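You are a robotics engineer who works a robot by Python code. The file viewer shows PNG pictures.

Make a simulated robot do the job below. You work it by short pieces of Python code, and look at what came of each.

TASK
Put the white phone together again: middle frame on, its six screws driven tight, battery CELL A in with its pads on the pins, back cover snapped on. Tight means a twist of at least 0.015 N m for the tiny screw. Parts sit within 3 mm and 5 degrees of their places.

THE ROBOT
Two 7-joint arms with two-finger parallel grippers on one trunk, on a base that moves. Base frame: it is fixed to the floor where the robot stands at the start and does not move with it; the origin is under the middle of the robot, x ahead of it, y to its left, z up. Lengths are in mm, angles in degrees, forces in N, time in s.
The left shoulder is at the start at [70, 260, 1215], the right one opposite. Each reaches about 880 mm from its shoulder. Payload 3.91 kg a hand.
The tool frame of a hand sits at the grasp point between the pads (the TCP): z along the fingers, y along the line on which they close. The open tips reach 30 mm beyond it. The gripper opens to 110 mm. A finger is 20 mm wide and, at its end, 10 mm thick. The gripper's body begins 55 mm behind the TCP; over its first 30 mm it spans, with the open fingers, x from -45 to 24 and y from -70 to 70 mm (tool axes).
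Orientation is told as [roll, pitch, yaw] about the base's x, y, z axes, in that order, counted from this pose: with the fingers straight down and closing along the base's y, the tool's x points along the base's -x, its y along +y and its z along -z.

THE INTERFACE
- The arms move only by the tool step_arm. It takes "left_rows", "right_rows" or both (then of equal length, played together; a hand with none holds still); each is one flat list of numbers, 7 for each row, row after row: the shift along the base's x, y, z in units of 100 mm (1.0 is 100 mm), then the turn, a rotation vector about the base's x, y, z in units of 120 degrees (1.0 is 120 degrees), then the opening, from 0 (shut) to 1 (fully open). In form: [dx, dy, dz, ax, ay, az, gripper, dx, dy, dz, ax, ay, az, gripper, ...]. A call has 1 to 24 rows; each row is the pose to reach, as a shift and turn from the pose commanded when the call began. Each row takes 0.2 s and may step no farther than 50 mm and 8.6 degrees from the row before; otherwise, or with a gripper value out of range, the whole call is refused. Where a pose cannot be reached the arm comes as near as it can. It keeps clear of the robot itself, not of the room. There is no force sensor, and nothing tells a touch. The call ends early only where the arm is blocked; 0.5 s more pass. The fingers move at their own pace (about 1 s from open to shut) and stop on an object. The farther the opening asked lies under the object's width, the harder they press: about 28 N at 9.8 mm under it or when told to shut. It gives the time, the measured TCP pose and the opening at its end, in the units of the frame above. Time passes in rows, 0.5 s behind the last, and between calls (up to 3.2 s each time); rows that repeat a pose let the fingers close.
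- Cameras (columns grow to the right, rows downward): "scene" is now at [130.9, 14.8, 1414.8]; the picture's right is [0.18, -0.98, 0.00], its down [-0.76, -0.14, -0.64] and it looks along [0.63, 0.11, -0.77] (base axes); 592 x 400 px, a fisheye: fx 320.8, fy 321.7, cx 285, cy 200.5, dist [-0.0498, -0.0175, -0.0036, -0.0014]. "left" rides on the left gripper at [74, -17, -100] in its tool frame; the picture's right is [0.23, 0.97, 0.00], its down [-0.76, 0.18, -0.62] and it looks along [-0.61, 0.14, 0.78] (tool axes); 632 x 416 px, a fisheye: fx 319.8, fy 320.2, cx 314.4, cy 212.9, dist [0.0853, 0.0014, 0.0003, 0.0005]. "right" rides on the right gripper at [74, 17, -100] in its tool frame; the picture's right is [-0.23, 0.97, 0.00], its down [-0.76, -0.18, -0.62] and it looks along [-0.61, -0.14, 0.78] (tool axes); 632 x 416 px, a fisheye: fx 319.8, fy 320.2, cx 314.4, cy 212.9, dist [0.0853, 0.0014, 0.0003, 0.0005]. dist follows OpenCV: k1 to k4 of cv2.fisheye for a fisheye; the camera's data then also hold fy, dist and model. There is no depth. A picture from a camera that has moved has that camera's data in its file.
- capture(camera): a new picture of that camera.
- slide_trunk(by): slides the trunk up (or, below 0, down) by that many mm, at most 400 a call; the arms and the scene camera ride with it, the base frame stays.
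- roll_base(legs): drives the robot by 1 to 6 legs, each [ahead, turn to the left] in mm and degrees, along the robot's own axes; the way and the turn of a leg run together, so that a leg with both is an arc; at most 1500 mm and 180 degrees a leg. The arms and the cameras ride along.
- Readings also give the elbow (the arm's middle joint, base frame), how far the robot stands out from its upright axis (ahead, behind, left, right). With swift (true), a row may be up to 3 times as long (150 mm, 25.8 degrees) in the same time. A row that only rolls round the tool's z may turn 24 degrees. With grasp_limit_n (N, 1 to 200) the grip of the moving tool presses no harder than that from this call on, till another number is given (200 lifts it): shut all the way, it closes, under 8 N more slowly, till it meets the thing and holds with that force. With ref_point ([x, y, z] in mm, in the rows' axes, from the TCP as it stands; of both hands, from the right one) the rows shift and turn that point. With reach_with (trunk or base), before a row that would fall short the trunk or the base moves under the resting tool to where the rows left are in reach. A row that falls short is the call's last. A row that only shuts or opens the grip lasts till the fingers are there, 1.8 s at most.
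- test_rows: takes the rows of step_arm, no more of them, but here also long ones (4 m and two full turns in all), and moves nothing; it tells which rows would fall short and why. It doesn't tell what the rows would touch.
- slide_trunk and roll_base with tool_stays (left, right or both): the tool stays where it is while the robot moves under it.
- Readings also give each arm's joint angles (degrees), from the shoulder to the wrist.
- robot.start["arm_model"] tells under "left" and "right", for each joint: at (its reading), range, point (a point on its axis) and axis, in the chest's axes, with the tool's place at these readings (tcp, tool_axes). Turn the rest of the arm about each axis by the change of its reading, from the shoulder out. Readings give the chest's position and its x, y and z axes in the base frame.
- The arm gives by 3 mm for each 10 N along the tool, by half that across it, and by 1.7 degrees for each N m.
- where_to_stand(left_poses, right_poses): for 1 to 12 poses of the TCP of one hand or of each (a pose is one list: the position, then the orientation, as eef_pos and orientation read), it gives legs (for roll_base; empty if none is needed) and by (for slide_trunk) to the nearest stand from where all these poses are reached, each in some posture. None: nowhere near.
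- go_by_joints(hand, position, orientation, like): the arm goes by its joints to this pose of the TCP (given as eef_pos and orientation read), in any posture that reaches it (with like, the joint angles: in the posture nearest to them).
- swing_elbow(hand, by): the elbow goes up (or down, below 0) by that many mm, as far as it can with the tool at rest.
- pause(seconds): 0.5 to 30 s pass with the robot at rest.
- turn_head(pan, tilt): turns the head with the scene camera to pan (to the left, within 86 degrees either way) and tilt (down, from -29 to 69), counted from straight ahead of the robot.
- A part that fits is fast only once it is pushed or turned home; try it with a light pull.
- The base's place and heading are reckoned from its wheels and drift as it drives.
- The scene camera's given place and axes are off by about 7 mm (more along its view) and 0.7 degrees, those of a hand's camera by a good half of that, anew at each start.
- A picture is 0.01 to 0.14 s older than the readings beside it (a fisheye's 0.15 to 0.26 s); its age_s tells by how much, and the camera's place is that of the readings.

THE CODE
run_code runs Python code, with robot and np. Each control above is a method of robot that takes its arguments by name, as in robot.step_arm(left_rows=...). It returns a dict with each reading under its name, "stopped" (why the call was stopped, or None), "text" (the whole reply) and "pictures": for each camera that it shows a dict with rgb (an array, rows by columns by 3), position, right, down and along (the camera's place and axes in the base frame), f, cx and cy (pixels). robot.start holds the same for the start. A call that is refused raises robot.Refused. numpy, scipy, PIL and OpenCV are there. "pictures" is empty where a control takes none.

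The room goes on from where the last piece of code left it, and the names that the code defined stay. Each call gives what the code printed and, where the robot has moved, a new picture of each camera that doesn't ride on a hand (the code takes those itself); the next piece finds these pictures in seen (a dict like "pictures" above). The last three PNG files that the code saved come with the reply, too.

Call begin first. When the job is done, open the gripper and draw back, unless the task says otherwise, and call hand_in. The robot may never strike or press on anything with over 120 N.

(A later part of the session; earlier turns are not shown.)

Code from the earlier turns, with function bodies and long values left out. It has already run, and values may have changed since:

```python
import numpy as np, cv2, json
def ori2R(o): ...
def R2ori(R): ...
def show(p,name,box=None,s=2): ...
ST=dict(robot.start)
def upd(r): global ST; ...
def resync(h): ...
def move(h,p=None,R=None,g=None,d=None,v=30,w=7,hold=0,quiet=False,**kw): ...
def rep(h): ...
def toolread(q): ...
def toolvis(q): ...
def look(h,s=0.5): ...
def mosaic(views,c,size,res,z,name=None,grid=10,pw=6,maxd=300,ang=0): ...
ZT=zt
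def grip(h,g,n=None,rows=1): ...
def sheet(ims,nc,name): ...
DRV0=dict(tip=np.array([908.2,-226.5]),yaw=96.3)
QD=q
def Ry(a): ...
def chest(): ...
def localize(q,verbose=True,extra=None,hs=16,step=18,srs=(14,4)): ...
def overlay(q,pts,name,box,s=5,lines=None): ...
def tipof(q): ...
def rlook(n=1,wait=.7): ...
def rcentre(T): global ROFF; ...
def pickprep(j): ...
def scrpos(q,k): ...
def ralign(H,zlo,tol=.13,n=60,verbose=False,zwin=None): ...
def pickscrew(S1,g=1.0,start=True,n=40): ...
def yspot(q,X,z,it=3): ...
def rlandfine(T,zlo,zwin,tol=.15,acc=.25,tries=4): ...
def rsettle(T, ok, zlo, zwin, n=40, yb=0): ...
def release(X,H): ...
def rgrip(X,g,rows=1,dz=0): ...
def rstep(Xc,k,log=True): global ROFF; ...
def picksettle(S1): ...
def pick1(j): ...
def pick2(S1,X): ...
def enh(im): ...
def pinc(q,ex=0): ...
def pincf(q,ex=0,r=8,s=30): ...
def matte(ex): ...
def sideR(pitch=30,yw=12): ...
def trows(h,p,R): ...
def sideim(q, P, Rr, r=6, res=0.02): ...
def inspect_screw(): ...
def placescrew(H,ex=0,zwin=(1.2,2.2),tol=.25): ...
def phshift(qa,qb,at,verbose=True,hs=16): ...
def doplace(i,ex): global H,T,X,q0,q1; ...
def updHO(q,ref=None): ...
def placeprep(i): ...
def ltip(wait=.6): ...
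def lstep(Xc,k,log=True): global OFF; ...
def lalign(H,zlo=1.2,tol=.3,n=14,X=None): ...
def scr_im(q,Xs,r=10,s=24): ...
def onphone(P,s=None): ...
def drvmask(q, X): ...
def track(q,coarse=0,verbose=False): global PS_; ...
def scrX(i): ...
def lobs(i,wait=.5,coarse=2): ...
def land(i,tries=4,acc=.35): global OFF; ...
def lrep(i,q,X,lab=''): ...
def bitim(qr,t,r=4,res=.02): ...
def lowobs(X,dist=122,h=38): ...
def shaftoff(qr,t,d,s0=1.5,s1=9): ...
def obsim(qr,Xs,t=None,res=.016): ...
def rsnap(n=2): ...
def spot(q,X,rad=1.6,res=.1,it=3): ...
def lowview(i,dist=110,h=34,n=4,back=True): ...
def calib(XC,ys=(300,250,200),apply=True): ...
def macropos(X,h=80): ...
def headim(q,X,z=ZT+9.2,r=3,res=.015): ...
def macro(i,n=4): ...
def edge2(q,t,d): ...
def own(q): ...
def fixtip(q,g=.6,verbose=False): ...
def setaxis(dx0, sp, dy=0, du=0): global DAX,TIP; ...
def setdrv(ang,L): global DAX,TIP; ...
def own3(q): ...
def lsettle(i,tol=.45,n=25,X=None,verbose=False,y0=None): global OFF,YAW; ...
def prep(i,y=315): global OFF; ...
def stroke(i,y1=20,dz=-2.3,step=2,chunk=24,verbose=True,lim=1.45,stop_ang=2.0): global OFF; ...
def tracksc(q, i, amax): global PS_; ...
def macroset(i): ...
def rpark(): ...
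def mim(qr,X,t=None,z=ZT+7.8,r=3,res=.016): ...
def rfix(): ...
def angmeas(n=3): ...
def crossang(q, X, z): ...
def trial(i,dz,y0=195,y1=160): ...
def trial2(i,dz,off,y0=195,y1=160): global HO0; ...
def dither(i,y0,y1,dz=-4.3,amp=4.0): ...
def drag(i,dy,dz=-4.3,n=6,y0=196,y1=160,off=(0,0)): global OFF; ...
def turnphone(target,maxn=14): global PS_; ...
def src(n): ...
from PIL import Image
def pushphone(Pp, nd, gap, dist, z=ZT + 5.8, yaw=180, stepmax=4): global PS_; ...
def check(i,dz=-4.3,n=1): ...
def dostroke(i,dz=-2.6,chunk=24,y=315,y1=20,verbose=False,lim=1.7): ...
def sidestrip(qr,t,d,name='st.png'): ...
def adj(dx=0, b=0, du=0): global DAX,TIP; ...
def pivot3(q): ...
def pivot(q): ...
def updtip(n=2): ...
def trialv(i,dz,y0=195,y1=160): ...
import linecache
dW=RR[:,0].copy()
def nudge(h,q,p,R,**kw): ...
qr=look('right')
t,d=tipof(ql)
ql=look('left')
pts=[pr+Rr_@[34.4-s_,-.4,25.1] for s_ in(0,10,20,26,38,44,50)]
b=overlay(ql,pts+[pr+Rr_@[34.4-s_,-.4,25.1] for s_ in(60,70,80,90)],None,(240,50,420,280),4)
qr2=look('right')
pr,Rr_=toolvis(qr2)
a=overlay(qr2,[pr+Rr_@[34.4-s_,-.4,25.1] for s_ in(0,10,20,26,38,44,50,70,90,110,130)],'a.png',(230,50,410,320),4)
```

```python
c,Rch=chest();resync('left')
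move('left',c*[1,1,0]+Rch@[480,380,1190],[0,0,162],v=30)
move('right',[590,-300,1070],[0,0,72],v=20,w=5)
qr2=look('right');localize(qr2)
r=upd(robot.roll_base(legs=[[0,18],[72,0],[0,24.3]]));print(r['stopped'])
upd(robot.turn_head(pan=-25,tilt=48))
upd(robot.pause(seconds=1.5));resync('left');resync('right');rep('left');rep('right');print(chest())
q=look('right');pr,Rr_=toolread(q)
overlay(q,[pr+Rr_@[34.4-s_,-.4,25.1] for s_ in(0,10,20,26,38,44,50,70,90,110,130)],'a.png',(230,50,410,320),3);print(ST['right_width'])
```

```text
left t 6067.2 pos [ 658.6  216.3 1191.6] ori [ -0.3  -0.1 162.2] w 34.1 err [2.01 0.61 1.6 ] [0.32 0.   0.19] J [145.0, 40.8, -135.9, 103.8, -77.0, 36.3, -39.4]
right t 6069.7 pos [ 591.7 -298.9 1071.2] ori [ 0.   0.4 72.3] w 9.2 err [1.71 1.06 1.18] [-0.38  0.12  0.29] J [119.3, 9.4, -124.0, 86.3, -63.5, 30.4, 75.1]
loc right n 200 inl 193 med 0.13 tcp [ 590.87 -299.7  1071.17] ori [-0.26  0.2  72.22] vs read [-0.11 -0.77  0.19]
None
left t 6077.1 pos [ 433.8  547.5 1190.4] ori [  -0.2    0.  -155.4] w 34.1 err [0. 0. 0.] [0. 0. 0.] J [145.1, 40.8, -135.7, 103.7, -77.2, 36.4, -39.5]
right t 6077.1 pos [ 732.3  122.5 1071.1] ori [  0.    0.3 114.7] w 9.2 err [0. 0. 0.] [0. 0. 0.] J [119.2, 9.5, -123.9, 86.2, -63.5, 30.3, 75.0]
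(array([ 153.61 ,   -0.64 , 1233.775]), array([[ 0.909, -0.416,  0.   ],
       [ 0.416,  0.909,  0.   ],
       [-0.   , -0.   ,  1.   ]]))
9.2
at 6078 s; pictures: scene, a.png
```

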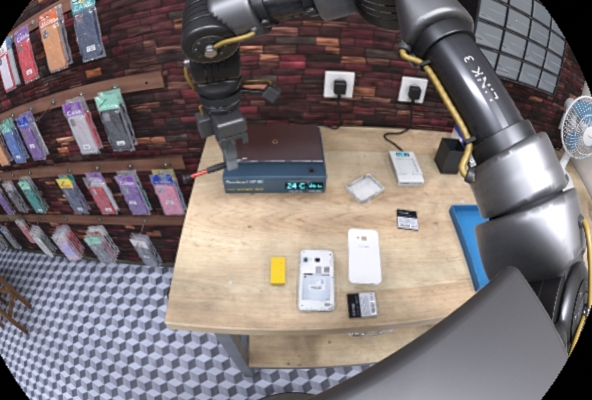

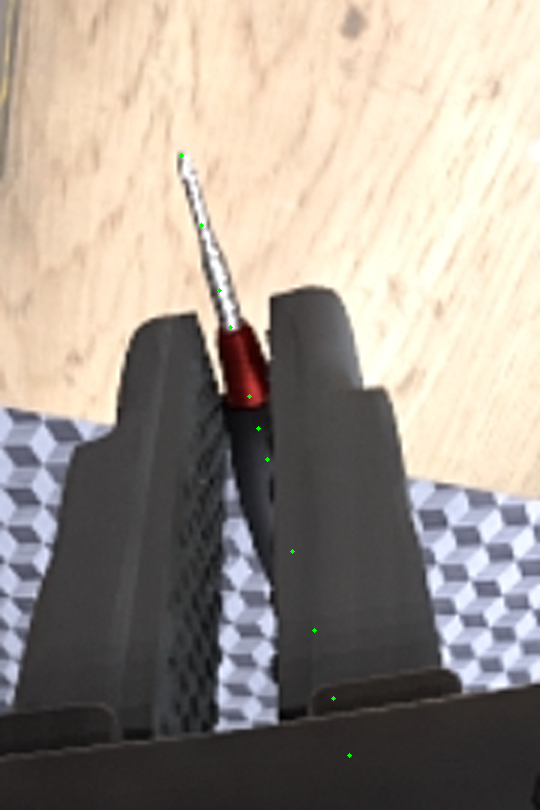

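```python
move('right',[760,-195,1050],[0,0,96.3],v=30,quiet=True)
q=look('right');localize(q,srs=(30,14,4))
move('right',[904,-194,1020],v=25,quiet=True)
move('right',[904,-194,945],v=15)
q=look('right');print(toolread(q)[0]);o=localize(q,srs=(30,14,4))
print(DRV0['cmd'][0],DRV0['read'][0],R2ori(DRV0['read'][1]))
sheet([cv2.resize(x['rgb'],None,fx=1.5,fy=1.5,interpolation=cv2.INTER_CUBIC) for x in(q,QD)],2,'a.png')
m1=mosaic([q],(900,-190),(130,220),0.25,ZT,'m1.png',20);m2=mosaic([QD],(900,-190),(130,220),0.25,ZT,'m2.png',20)
```

```text
loc right n 257 inl 253 med 0.09 tcp [ 759.86 -196.24 1049.07] ori [-0.25 -0.05 96.4 ] vs read [ 1.52  1.66 -0.6 ]
right t 6085.2 pos [ 903.5 -193.3  944.8] ori [-0.1  0.  96.2] w 9.2 err [-0.45  0.66 -0.22] [ 0.01 -0.1  -0.11] J [103.0, 41.0, -128.0, 63.5, -67.4, 21.5, 42.0]
[ 904.011 -193.454  944.544]
loc right n 61 inl 59 med 0.10 tcp [ 905.09 -190.59  943.48] ori [-0.3  -0.08 96.25] vs read [ 1.08  2.87 -1.06]
[ 904.264 -187.938  911.283] [ 903.491 -187.908  912.556] [ 0.055 -0.006 96.356]
at 6086 s; pictures: scene, a.png, m1.png, m2.png
```

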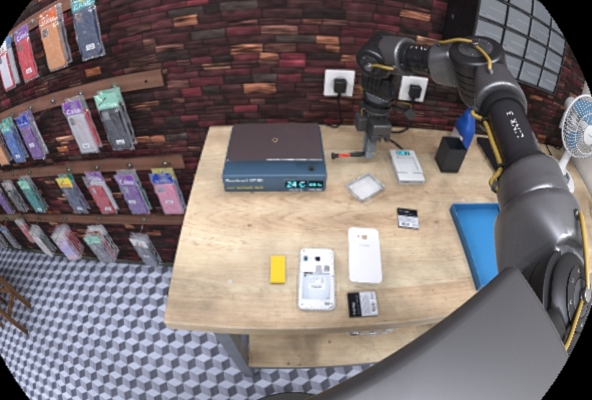

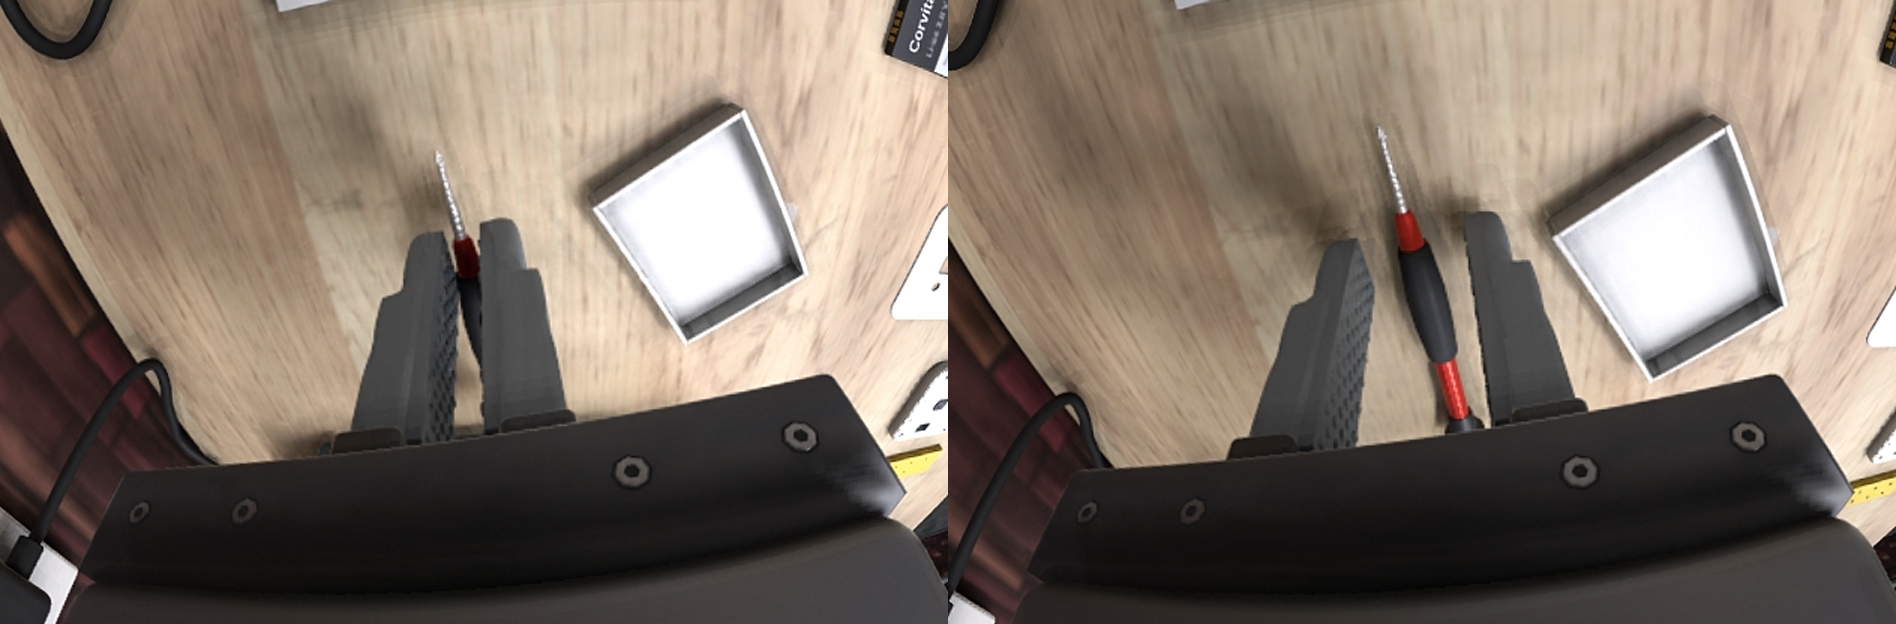

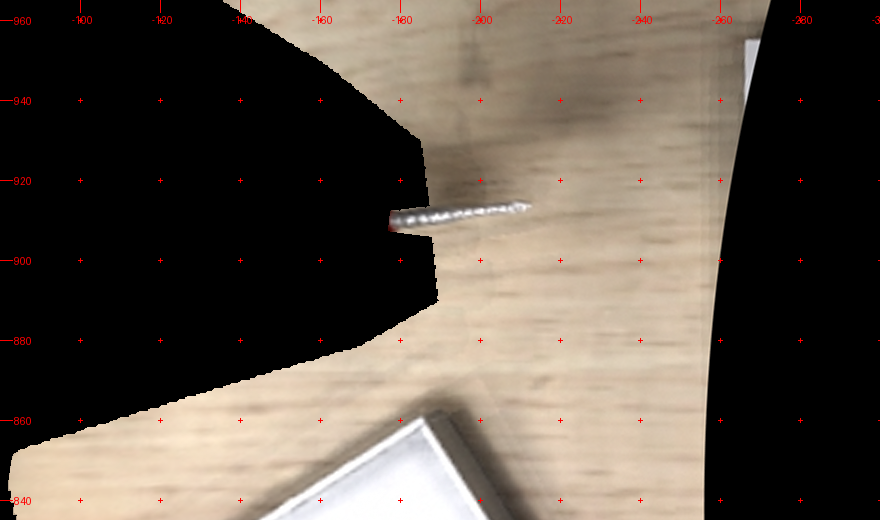

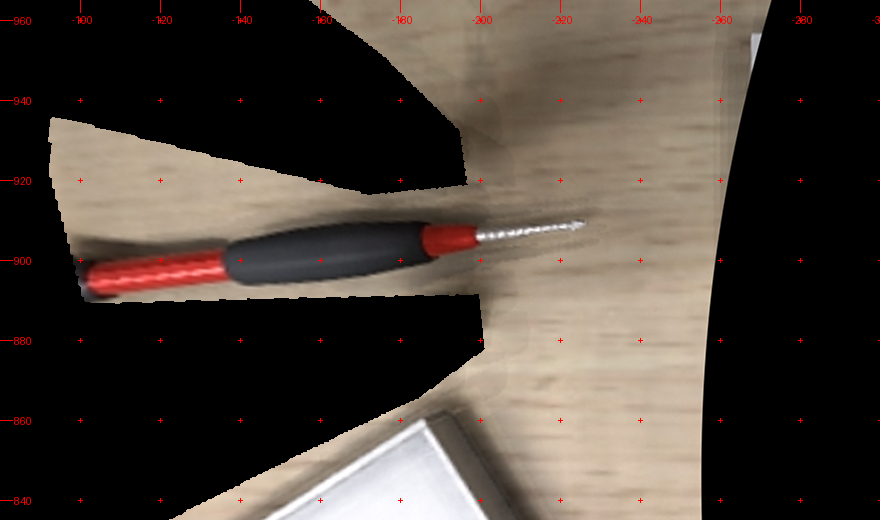

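```python
Rd=ori2R([0,0,96.3])@Ry(-1.3);pd=np.array([908.5,-227,0])-Rd@[34.4,-.4,25.1];pd[2]=ZT+31.2;print(pd)
nudge('right',q,pd+[0,0,8],Rd,v=10)
q=look('right');localize(q);nudge('right',q,pd+[0,0,2],Rd,v=3)
q=look('right');localize(q);print(toolvis(q)[0]-pd);show(q,'a.png')
```

```text
[ 904.391 -193.426  911.63 ]
right t 6087.5 pos [ 903.5 -195.1  919.9] ori [ 0.3 -1.  96.2] w 9.2 err [ 0.23  1.76 -1.27] [-0.22 -0.02 -0.16] J [100.1, 41.4, -127.3, 62.3, -65.2, 21.7, 41.4]
loc right n 51 inl 50 med 0.10 tcp [ 903.83 -192.72  920.94] ori [ 0.19 -1.21 96.28] vs read [0.47 2.8  0.23]
right t 6089.0 pos [ 903.  -196.4  913.4] ori [-0.2 -1.1 96.2] w 9.2 err [-0.81  1.15 -0.46] [-0.18 -0.33 -0.18] J [99.4, 41.7, -127.0, 62.6, -64.3, 20.7, 41.7]
loc right n 33 inl 29 med 0.11 tcp [ 904.27 -193.2   913.23] ori [-0.26 -1.2  96.28] vs read [ 1.18  3.41 -0.6 ]
[-0.118  0.223  1.601]
at 6090 s; pictures: scene, a.png
```

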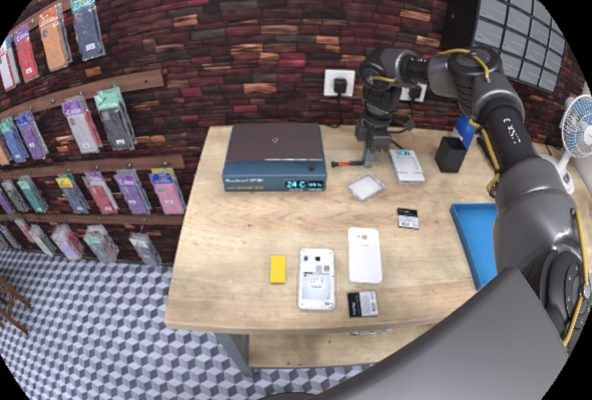

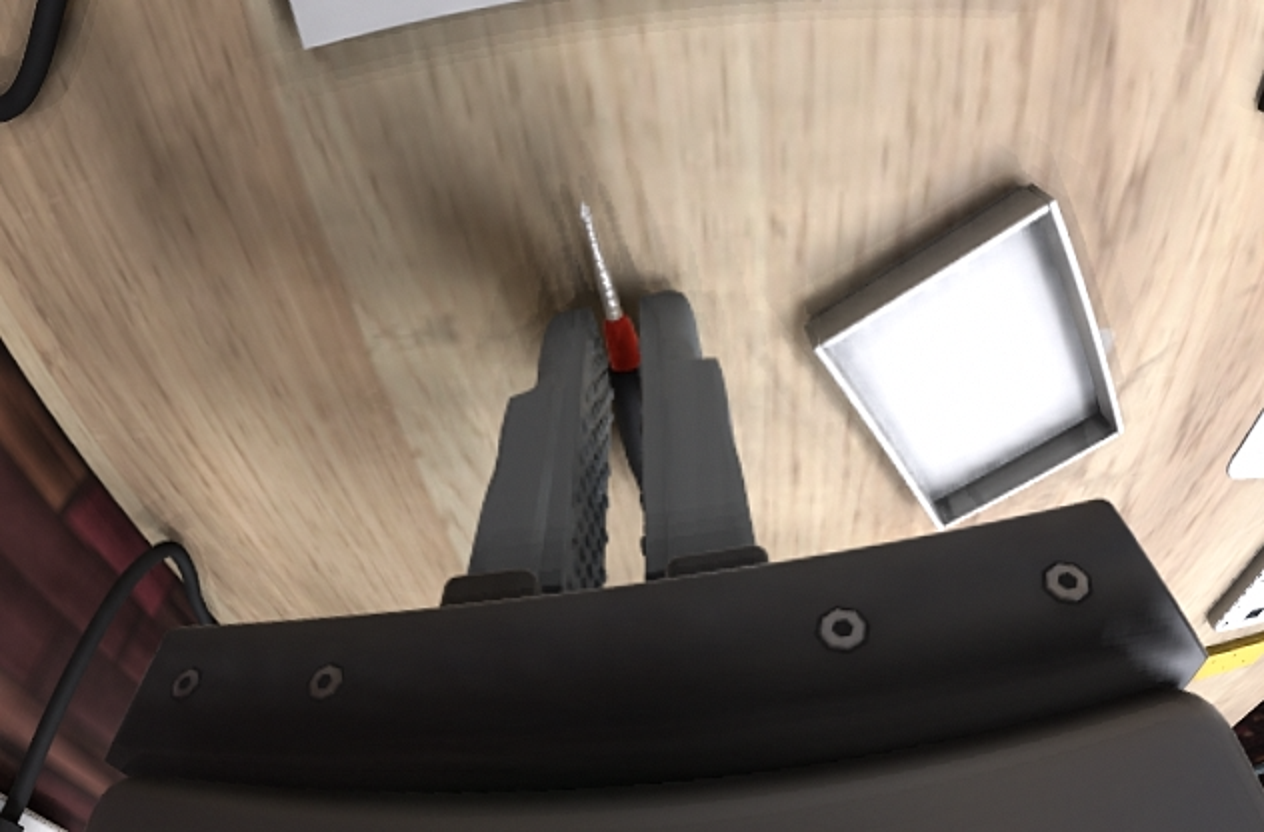

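```python
move('right',d=[0,0,-1.7],v=2)
grip('right',14/110,200,rows=3);qa=look('right',1.0)
grip('right',26/110,rows=3);qb=look('right',2.0);qc=look('right',2.0)
sheet([cv2.resize(x['rgb'][40:320,200:420],None,fx=2,fy=2,interpolation=cv2.INTER_CUBIC) for x in(qa,qb,qc,DRV0['pic'])],4,'a.png')
```

```text
right t 6090.0 pos [ 902.2 -196.3  912.6] ori [-0.1 -1.1 96.2] w 9.2 err [-1.67  1.2   0.44] [-0.2  -0.23 -0.18] J [99.1, 41.6, -127.0, 62.4, -64.1, 20.7, 41.7]
right t 6091.1 pos [ 902.5 -196.2  912.3] ori [-0.1 -1.1 96.2] w 14.3 err [-1.4   1.3   0.14] [-0.2  -0.23 -0.18] J [99.1, 41.6, -127.0, 62.2, -64.1, 20.8, 41.6]
right t 6093.1 pos [ 901.7 -196.2  912.2] ori [-0.1 -1.1 96.2] w 25.9 err [-2.16  1.31  0.04] [-0.2  -0.23 -0.18] J [99.1, 41.7, -126.9, 62.6, -64.1, 20.6, 41.8]
at 6097 s; pictures: scene, a.png
```

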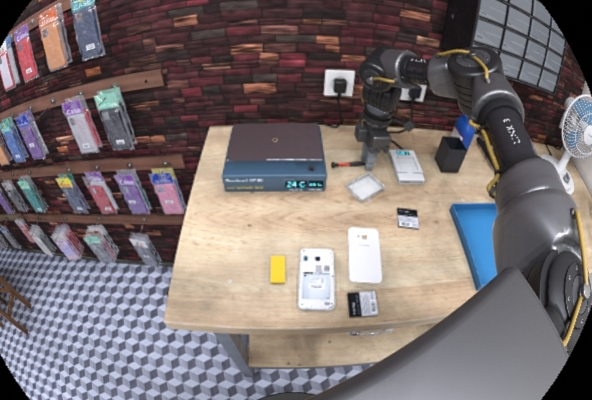

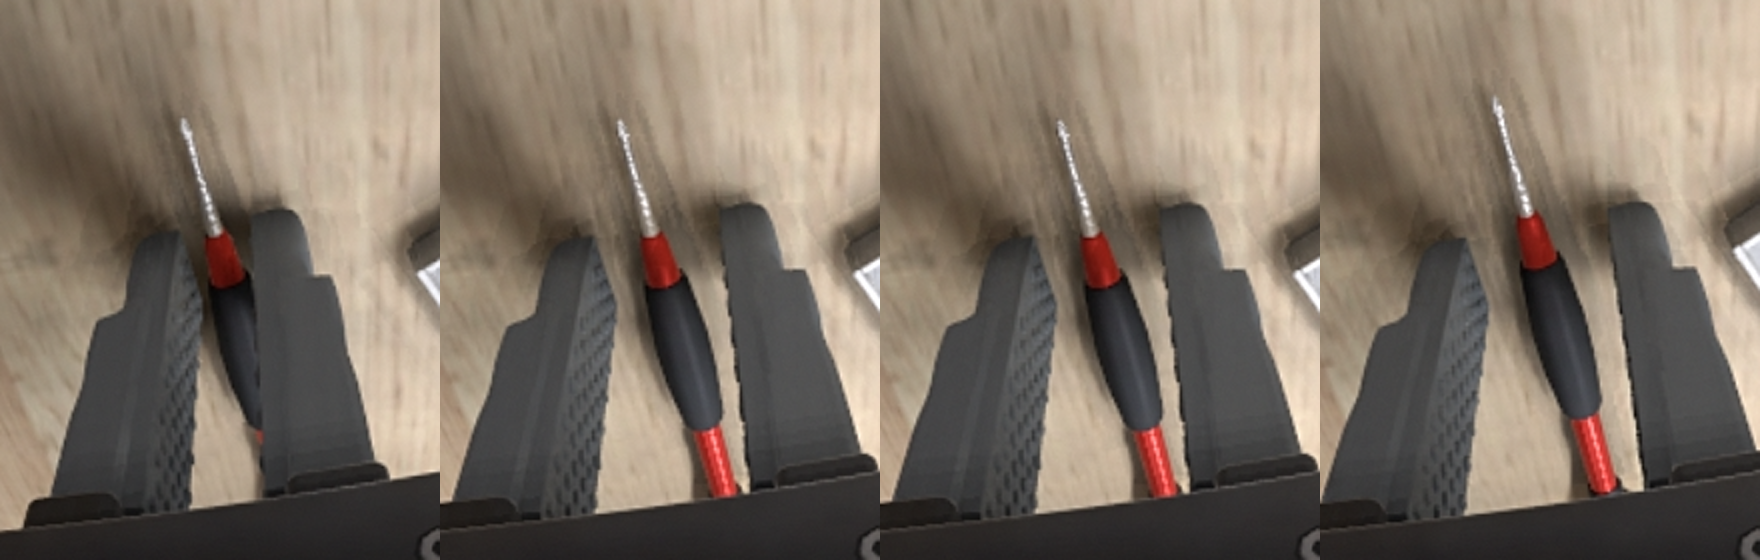

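```python
move('right',d=[0,0,35],v=10,quiet=True);q=look('right');localize(q);mosaic([q],(900,-170),(110,200),0.25,ZT+5,'m1.png',20)
move('right',d=[0,0,80],v=25,quiet=True);move('right',[740,-120,1070],v=30,quiet=True)
r=upd(robot.roll_base(legs=[[0,-24.6],[-56,0]]));print(r['stopped'])
upd(robot.turn_head(pan=-3,tilt=55))
upd(robot.pause(seconds=2));resync('left');resync('right');rep('left');rep('right');print(chest())
move('right',[600,-200,1030],[0,0,90],v=30,quiet=True)
q=look('right');localize(q,srs=(30,14,4))
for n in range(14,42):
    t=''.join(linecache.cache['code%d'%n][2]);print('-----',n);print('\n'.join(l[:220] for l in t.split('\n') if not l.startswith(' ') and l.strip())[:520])
```

```text
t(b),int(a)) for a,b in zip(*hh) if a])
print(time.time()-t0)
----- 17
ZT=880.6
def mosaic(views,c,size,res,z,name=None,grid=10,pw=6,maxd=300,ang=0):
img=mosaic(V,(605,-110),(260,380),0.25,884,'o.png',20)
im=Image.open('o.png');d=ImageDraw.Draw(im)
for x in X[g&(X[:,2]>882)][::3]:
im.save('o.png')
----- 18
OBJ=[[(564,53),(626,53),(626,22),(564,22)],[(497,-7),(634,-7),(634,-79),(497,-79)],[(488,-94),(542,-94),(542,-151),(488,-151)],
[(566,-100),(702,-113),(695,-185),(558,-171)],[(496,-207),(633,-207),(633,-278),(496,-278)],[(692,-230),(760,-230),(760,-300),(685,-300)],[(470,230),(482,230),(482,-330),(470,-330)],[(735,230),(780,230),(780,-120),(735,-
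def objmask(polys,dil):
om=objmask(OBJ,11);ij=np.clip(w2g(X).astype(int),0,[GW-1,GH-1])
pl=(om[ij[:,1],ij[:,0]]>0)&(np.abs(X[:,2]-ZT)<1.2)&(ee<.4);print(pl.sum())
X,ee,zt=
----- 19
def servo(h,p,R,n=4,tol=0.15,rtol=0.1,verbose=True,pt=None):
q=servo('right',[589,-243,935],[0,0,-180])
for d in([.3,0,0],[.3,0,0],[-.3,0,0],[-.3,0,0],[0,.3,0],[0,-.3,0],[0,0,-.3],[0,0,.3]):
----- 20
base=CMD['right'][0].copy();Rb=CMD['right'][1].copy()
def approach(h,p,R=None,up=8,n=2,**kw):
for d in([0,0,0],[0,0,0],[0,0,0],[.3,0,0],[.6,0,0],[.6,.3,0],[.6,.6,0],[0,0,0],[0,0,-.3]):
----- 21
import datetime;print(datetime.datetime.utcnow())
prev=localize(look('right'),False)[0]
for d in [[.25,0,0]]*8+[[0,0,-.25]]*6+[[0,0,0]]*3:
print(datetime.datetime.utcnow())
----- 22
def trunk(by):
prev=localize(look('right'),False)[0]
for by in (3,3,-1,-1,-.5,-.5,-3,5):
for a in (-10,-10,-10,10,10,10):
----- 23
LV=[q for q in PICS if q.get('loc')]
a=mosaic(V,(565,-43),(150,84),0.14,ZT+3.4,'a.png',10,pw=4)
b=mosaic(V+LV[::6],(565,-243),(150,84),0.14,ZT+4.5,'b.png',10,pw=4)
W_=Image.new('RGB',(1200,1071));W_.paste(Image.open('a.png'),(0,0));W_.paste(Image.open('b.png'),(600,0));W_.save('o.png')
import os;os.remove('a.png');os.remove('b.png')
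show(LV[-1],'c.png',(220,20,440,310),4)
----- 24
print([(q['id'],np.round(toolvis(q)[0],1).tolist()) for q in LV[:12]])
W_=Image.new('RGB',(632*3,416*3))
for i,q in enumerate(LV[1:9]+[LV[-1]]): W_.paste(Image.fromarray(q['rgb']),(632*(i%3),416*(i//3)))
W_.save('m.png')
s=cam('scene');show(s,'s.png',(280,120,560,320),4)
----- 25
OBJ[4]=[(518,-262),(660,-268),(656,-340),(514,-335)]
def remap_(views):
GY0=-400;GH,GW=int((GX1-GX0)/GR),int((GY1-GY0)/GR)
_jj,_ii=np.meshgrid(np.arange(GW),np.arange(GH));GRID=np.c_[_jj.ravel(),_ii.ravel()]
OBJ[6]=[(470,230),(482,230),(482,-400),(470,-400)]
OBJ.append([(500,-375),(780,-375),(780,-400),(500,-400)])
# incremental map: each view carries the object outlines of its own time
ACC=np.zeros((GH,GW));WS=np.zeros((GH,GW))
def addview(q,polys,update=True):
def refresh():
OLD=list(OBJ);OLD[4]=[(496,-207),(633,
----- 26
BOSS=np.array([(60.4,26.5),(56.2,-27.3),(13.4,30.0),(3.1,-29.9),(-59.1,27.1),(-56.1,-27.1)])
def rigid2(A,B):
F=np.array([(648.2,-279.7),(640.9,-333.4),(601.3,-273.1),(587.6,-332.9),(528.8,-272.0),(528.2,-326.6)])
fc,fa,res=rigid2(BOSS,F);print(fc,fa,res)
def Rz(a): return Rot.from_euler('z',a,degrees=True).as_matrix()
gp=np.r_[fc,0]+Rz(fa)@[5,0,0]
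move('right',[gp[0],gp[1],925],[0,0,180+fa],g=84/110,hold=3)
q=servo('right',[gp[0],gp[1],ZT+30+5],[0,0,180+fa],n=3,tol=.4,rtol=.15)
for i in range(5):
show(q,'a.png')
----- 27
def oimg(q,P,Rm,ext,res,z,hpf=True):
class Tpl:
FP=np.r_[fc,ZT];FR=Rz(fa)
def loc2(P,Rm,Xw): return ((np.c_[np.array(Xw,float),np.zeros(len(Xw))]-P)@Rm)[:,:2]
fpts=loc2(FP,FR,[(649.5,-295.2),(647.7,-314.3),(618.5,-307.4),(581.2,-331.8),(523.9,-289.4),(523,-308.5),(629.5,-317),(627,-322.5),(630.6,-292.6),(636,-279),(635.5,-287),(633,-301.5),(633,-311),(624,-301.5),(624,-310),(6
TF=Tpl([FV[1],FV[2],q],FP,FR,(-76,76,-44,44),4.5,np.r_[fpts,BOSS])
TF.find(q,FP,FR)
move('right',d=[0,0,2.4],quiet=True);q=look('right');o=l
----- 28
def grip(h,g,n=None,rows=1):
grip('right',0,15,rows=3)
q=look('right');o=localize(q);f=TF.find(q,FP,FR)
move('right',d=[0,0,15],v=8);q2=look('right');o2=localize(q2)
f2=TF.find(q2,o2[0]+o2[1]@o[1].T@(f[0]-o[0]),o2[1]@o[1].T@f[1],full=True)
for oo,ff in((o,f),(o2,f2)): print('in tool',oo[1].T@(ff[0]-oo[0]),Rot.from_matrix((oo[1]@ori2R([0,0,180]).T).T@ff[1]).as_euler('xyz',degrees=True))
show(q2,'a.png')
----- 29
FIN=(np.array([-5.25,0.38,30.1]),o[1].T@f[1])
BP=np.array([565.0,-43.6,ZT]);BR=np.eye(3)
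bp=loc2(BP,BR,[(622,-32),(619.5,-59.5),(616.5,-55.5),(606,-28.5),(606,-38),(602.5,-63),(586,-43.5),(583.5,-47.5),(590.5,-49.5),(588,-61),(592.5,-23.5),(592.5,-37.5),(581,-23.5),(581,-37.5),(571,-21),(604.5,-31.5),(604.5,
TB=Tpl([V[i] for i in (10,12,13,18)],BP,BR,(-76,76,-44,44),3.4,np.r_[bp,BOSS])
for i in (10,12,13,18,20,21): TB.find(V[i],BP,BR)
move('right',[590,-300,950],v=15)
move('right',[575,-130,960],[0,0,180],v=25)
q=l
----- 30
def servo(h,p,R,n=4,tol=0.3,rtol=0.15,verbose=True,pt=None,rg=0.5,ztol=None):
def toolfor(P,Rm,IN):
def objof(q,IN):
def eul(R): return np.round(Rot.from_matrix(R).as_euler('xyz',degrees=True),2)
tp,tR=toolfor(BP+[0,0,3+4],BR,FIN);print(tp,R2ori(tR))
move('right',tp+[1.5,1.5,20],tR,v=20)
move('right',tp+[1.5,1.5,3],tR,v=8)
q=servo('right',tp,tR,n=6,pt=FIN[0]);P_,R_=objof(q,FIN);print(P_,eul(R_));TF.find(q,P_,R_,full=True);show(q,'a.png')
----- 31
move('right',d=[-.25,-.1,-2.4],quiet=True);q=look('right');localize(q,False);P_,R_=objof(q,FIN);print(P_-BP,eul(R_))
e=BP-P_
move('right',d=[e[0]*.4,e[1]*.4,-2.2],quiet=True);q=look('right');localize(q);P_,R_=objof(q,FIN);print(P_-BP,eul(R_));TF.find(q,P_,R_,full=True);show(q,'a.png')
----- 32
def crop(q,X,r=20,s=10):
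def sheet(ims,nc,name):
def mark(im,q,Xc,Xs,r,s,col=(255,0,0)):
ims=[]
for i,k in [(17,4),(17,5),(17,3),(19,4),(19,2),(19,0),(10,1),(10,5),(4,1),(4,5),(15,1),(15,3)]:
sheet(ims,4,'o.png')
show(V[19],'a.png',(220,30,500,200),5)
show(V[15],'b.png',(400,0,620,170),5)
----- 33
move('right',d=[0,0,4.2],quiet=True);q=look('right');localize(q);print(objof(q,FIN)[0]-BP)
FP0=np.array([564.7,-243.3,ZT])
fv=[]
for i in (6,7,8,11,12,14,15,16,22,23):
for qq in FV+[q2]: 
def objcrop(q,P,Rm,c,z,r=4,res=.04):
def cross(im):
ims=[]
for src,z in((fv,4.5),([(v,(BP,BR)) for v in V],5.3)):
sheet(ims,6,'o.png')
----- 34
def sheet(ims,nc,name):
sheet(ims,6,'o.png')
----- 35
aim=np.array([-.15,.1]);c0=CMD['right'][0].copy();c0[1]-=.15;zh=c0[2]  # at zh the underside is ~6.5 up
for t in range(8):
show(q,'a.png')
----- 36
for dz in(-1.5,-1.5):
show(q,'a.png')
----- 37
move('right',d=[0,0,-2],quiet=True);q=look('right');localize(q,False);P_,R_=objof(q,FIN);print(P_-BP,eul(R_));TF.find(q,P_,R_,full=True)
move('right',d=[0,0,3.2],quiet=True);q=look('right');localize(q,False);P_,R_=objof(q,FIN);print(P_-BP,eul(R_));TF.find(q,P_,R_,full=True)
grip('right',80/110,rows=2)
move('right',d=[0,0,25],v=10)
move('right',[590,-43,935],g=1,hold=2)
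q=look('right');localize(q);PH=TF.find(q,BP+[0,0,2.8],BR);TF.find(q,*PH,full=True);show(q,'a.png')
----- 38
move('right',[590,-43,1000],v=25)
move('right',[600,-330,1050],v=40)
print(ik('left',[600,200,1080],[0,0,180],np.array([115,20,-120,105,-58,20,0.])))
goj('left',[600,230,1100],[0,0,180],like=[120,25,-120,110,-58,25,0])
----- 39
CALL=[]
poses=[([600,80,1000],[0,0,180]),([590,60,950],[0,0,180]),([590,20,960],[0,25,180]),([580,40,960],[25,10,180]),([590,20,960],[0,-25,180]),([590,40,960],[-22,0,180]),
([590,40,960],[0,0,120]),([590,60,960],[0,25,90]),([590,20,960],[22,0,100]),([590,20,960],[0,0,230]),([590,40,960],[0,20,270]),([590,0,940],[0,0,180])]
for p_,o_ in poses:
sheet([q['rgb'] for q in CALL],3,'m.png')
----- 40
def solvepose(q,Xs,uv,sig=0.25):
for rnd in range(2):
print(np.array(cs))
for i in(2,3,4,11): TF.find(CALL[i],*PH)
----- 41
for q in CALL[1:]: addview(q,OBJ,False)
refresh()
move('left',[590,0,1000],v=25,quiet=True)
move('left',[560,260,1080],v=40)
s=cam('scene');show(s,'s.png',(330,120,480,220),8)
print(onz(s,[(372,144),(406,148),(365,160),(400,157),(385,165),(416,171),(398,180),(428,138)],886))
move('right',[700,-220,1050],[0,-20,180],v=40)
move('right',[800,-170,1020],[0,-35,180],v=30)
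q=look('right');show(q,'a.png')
at 6111 s; pictures: scene, m1.png
```

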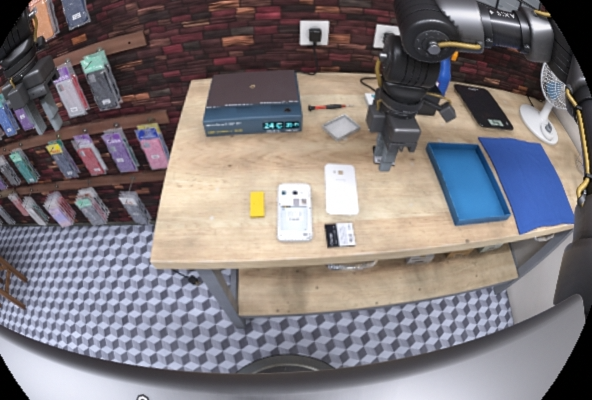

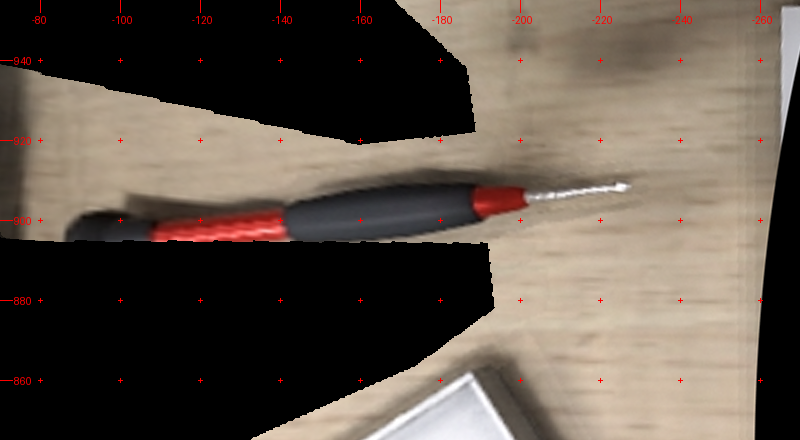

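```python
t=''.join(linecache.cache['code27'][2]);print(t[:3600]);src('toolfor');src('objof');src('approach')
print(chest());rep('right');print(toolvis(q)[0]-toolread(q)[0])
grip('right',1,200,rows=2)
BV=[]
for p_,o_ in [([560,-150,ZT+80],[0,0,90]),([520,-160,ZT+60],[0,0,90]),([520,-140,ZT+60],[0,0,135]),([490,-122,ZT+60],[0,0,180]),([520,-60,ZT+60],[0,0,180]),([570,-45,ZT+60],[0,0,180]),([600,-140,ZT+60],[0,0,180]),([660,-145,ZT+60],[0,0,180]),([630,-170,ZT+70],[0,0,225]),([570,-120,ZT+60],[0,0,270]),([520,-130,ZT+60],[0,0,270]),([560,-60,ZT+60],[0,0,270])]:
    r=move('right',p_,o_,v=30,w=8,quiet=True);q=rlook(3);BV.append(q);print(p_,o_,q.get('ninl'),r.get('bad'),np.round(toolvis(q)[0]-toolread(q)[0],1))
sheet([x['rgb'] for x in BV],3,'a.png')
```

```text
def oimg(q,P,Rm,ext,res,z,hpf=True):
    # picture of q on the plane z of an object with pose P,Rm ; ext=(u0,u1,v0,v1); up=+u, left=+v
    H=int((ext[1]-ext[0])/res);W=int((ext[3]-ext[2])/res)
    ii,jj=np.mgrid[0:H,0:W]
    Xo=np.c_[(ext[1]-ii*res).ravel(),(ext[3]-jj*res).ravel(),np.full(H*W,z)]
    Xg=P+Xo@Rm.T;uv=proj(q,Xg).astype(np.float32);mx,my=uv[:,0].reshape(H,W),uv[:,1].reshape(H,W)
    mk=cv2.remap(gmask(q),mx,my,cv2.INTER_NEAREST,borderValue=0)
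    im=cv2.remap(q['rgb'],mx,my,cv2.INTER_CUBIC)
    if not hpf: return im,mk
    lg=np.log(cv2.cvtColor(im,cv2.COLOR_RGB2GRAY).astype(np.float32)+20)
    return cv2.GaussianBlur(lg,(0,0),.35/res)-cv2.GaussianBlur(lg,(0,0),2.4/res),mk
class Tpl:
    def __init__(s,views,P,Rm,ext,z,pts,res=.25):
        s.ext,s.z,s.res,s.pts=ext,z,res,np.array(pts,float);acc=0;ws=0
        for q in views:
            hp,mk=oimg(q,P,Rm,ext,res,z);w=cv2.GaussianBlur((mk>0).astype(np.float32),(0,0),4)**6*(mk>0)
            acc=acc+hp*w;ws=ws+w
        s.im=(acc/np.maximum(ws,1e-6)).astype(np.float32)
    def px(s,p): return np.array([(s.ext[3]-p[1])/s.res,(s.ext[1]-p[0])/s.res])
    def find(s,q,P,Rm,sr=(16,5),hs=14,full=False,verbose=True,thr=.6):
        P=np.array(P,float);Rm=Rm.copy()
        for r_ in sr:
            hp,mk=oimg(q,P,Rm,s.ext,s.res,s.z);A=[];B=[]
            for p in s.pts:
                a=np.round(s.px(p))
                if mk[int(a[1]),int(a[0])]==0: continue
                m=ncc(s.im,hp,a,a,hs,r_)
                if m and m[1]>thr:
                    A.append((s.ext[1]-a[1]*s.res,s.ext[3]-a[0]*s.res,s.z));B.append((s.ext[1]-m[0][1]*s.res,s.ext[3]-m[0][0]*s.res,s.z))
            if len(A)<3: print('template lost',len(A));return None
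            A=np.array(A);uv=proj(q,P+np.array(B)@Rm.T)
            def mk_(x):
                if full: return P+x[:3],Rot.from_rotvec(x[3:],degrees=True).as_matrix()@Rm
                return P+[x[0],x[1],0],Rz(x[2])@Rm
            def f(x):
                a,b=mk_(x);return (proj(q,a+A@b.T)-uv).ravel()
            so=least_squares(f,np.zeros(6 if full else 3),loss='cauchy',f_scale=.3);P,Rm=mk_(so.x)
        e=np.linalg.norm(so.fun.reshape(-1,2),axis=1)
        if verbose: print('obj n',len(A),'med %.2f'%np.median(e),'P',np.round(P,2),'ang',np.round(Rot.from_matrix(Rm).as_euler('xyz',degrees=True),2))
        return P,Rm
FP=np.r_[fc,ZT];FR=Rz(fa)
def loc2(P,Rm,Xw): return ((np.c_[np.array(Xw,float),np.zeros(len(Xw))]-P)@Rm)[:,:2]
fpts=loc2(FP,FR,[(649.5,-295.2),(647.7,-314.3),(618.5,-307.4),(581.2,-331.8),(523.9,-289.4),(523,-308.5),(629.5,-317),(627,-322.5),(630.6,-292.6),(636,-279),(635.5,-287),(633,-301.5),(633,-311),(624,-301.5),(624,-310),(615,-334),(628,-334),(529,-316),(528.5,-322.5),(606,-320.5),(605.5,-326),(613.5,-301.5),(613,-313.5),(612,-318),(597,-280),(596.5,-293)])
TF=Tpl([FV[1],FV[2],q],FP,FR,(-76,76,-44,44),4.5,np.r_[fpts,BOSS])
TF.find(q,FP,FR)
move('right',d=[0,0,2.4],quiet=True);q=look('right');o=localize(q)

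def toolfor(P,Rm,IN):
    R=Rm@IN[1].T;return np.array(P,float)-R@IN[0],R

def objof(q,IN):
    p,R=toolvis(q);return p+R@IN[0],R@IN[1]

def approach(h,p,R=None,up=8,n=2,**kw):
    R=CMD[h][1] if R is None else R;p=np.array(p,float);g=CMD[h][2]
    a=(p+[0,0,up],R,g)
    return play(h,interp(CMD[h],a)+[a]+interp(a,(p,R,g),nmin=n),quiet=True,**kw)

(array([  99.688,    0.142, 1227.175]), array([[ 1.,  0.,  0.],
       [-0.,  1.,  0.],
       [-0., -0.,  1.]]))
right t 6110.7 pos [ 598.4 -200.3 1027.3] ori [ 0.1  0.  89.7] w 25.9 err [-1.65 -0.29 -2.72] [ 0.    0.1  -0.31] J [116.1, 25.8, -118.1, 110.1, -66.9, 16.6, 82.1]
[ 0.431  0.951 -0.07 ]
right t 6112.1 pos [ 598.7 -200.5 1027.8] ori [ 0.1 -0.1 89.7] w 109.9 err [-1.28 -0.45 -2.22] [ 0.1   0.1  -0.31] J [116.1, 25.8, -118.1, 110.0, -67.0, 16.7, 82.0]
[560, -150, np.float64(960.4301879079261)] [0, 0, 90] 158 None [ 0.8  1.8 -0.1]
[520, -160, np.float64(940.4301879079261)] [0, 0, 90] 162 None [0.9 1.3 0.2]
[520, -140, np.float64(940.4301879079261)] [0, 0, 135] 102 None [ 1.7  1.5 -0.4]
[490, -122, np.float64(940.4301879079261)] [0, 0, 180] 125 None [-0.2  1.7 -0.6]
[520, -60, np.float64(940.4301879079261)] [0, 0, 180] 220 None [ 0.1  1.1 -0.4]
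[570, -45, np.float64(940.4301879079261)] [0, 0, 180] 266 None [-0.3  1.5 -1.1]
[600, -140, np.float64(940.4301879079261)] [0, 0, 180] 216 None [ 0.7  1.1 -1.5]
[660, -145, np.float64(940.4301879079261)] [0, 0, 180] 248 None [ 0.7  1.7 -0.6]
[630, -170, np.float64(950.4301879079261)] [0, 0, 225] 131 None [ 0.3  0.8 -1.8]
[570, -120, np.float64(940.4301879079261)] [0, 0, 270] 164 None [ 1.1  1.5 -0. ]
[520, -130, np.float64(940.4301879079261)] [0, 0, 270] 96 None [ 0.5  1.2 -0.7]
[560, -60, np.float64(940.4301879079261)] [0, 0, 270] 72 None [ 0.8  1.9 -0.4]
at 6137 s; pictures: scene, a.png
```

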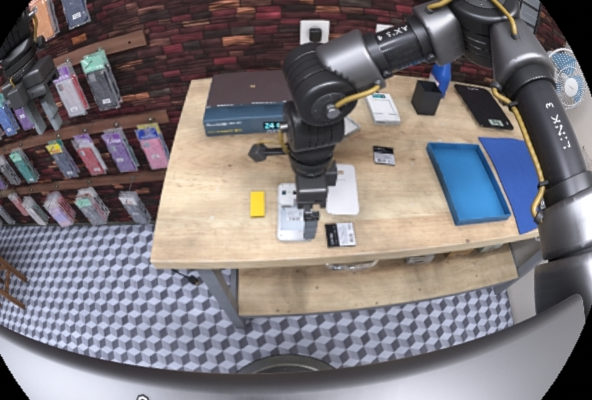

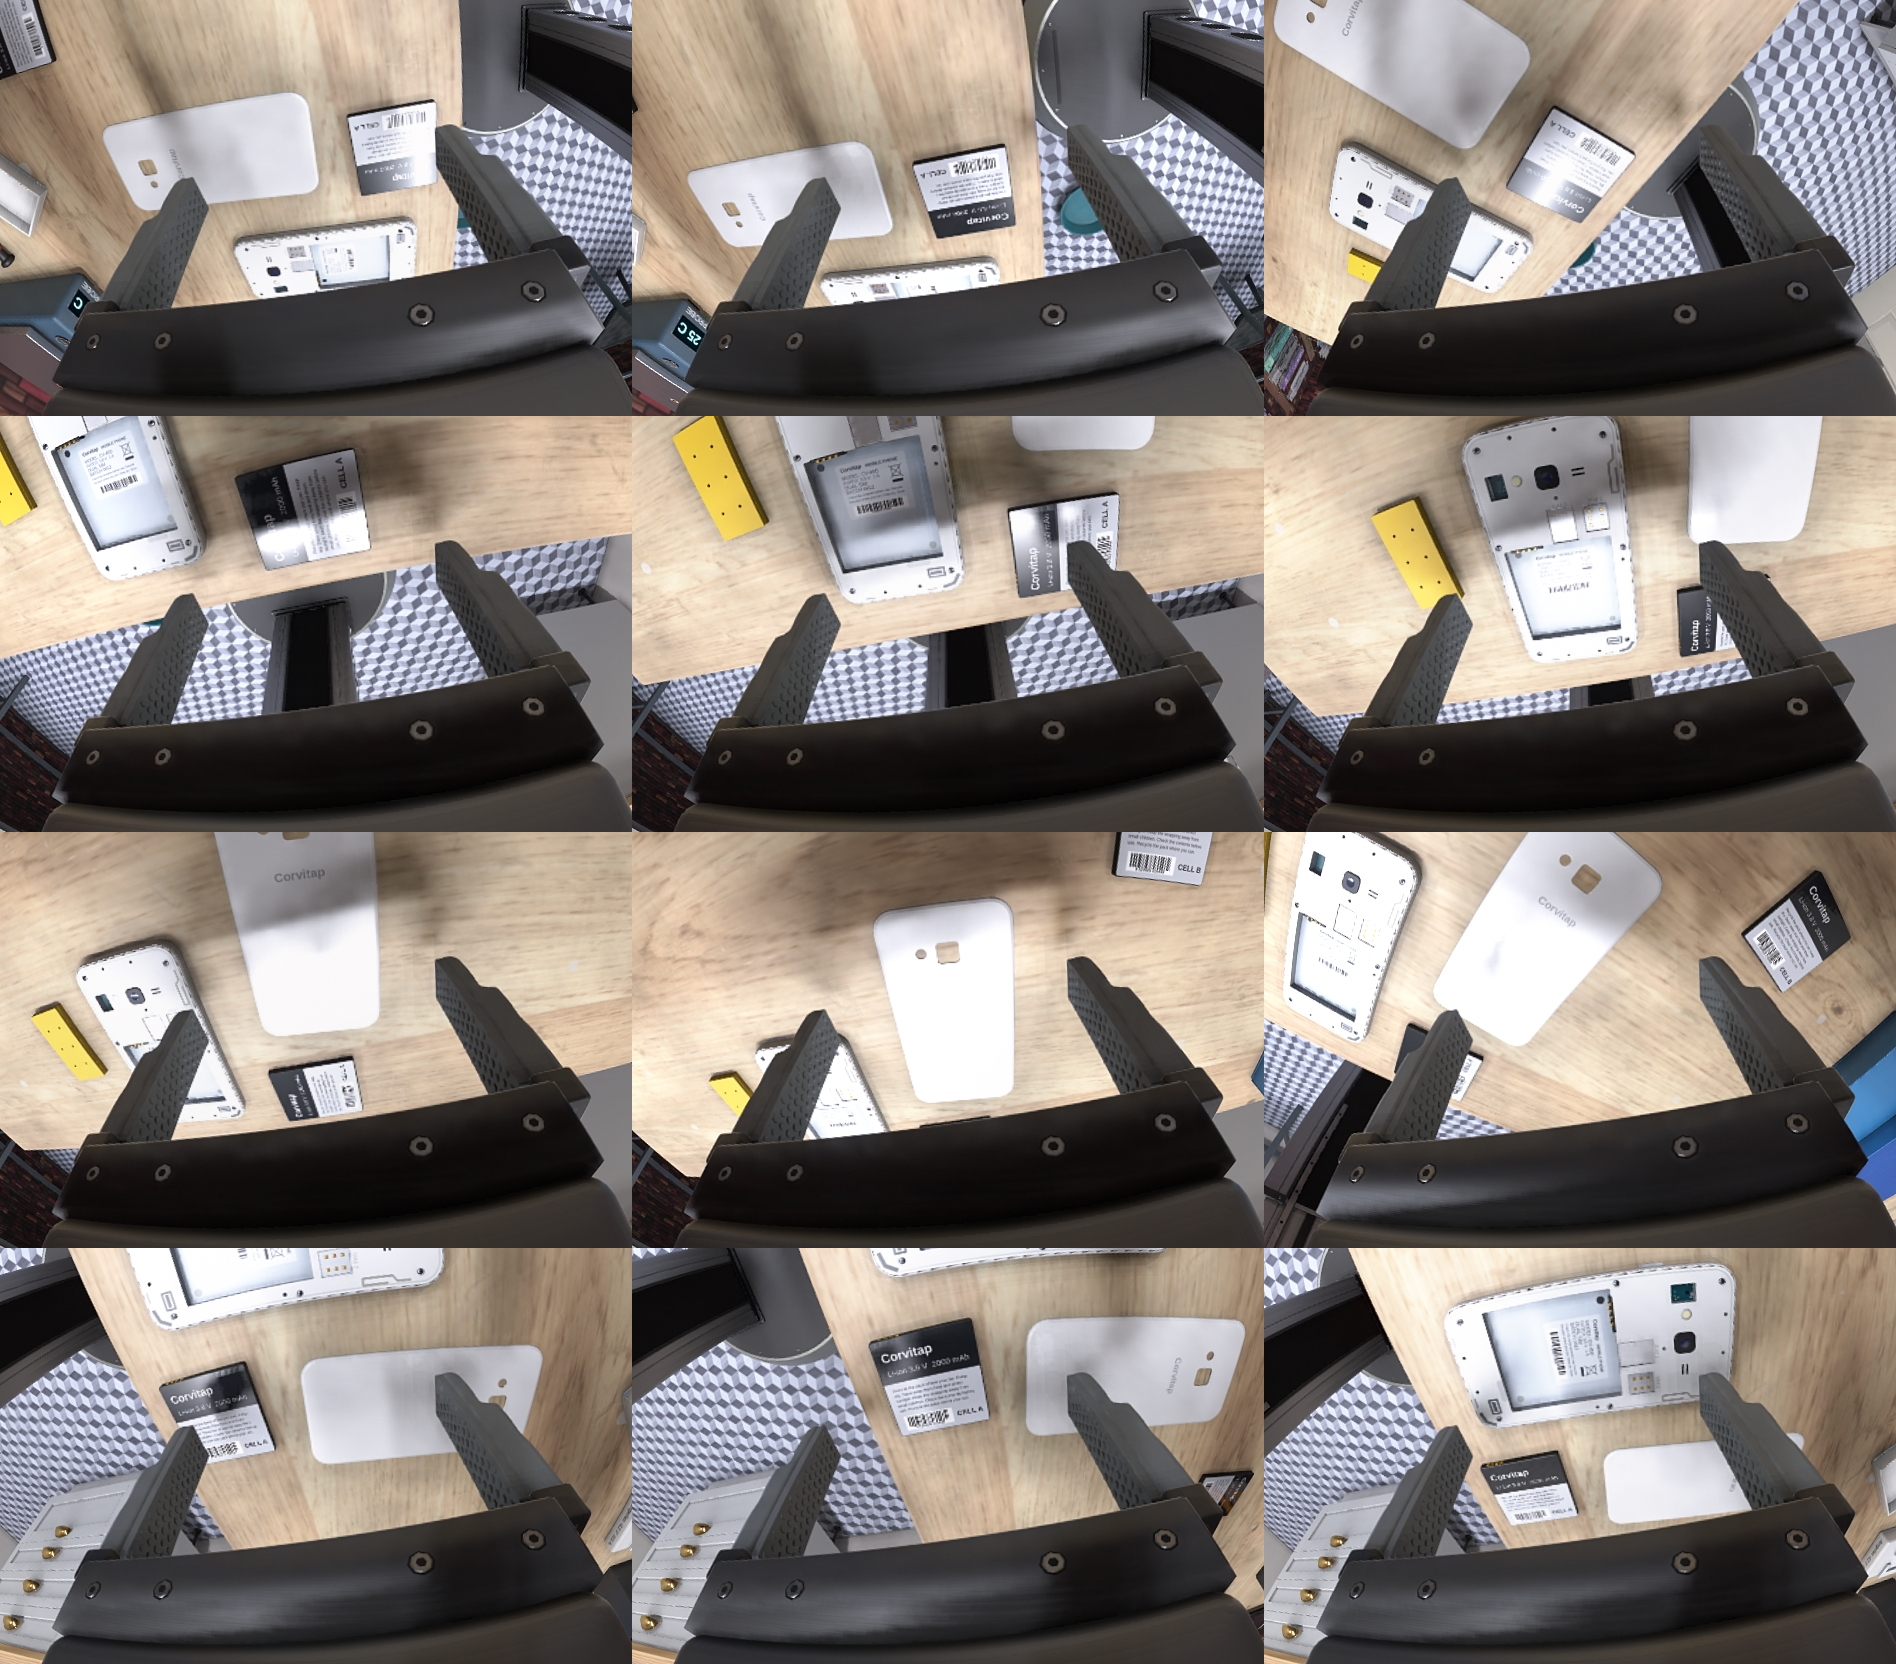

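```python
ims=[]
for k in (1,3,10):
    mosaic([BV[k]],(516,-122),(70,72),0.115,ZT+4.3,'t.png',5);ims.append(np.array(Image.open('t.png')))
for k in (4,5,11):
    mosaic([BV[k]],(555,-38),(70,72),0.115,ZT+8,'t.png',5);ims.append(np.array(Image.open('t.png')))
import os;os.remove('t.png')
sheet(ims,3,'a.png')
for k in (4,5,11): track(BV[k],3,True)
```

```text
track [ 8.43  1.88 -3.36] n 3 res 0.14
track [ 8.3   2.01 -3.2 ] n 6 res 0.2
track [ 8.35  2.09 -3.19] n 6 res 0.15
at 6137 s; pictures: a.png
```

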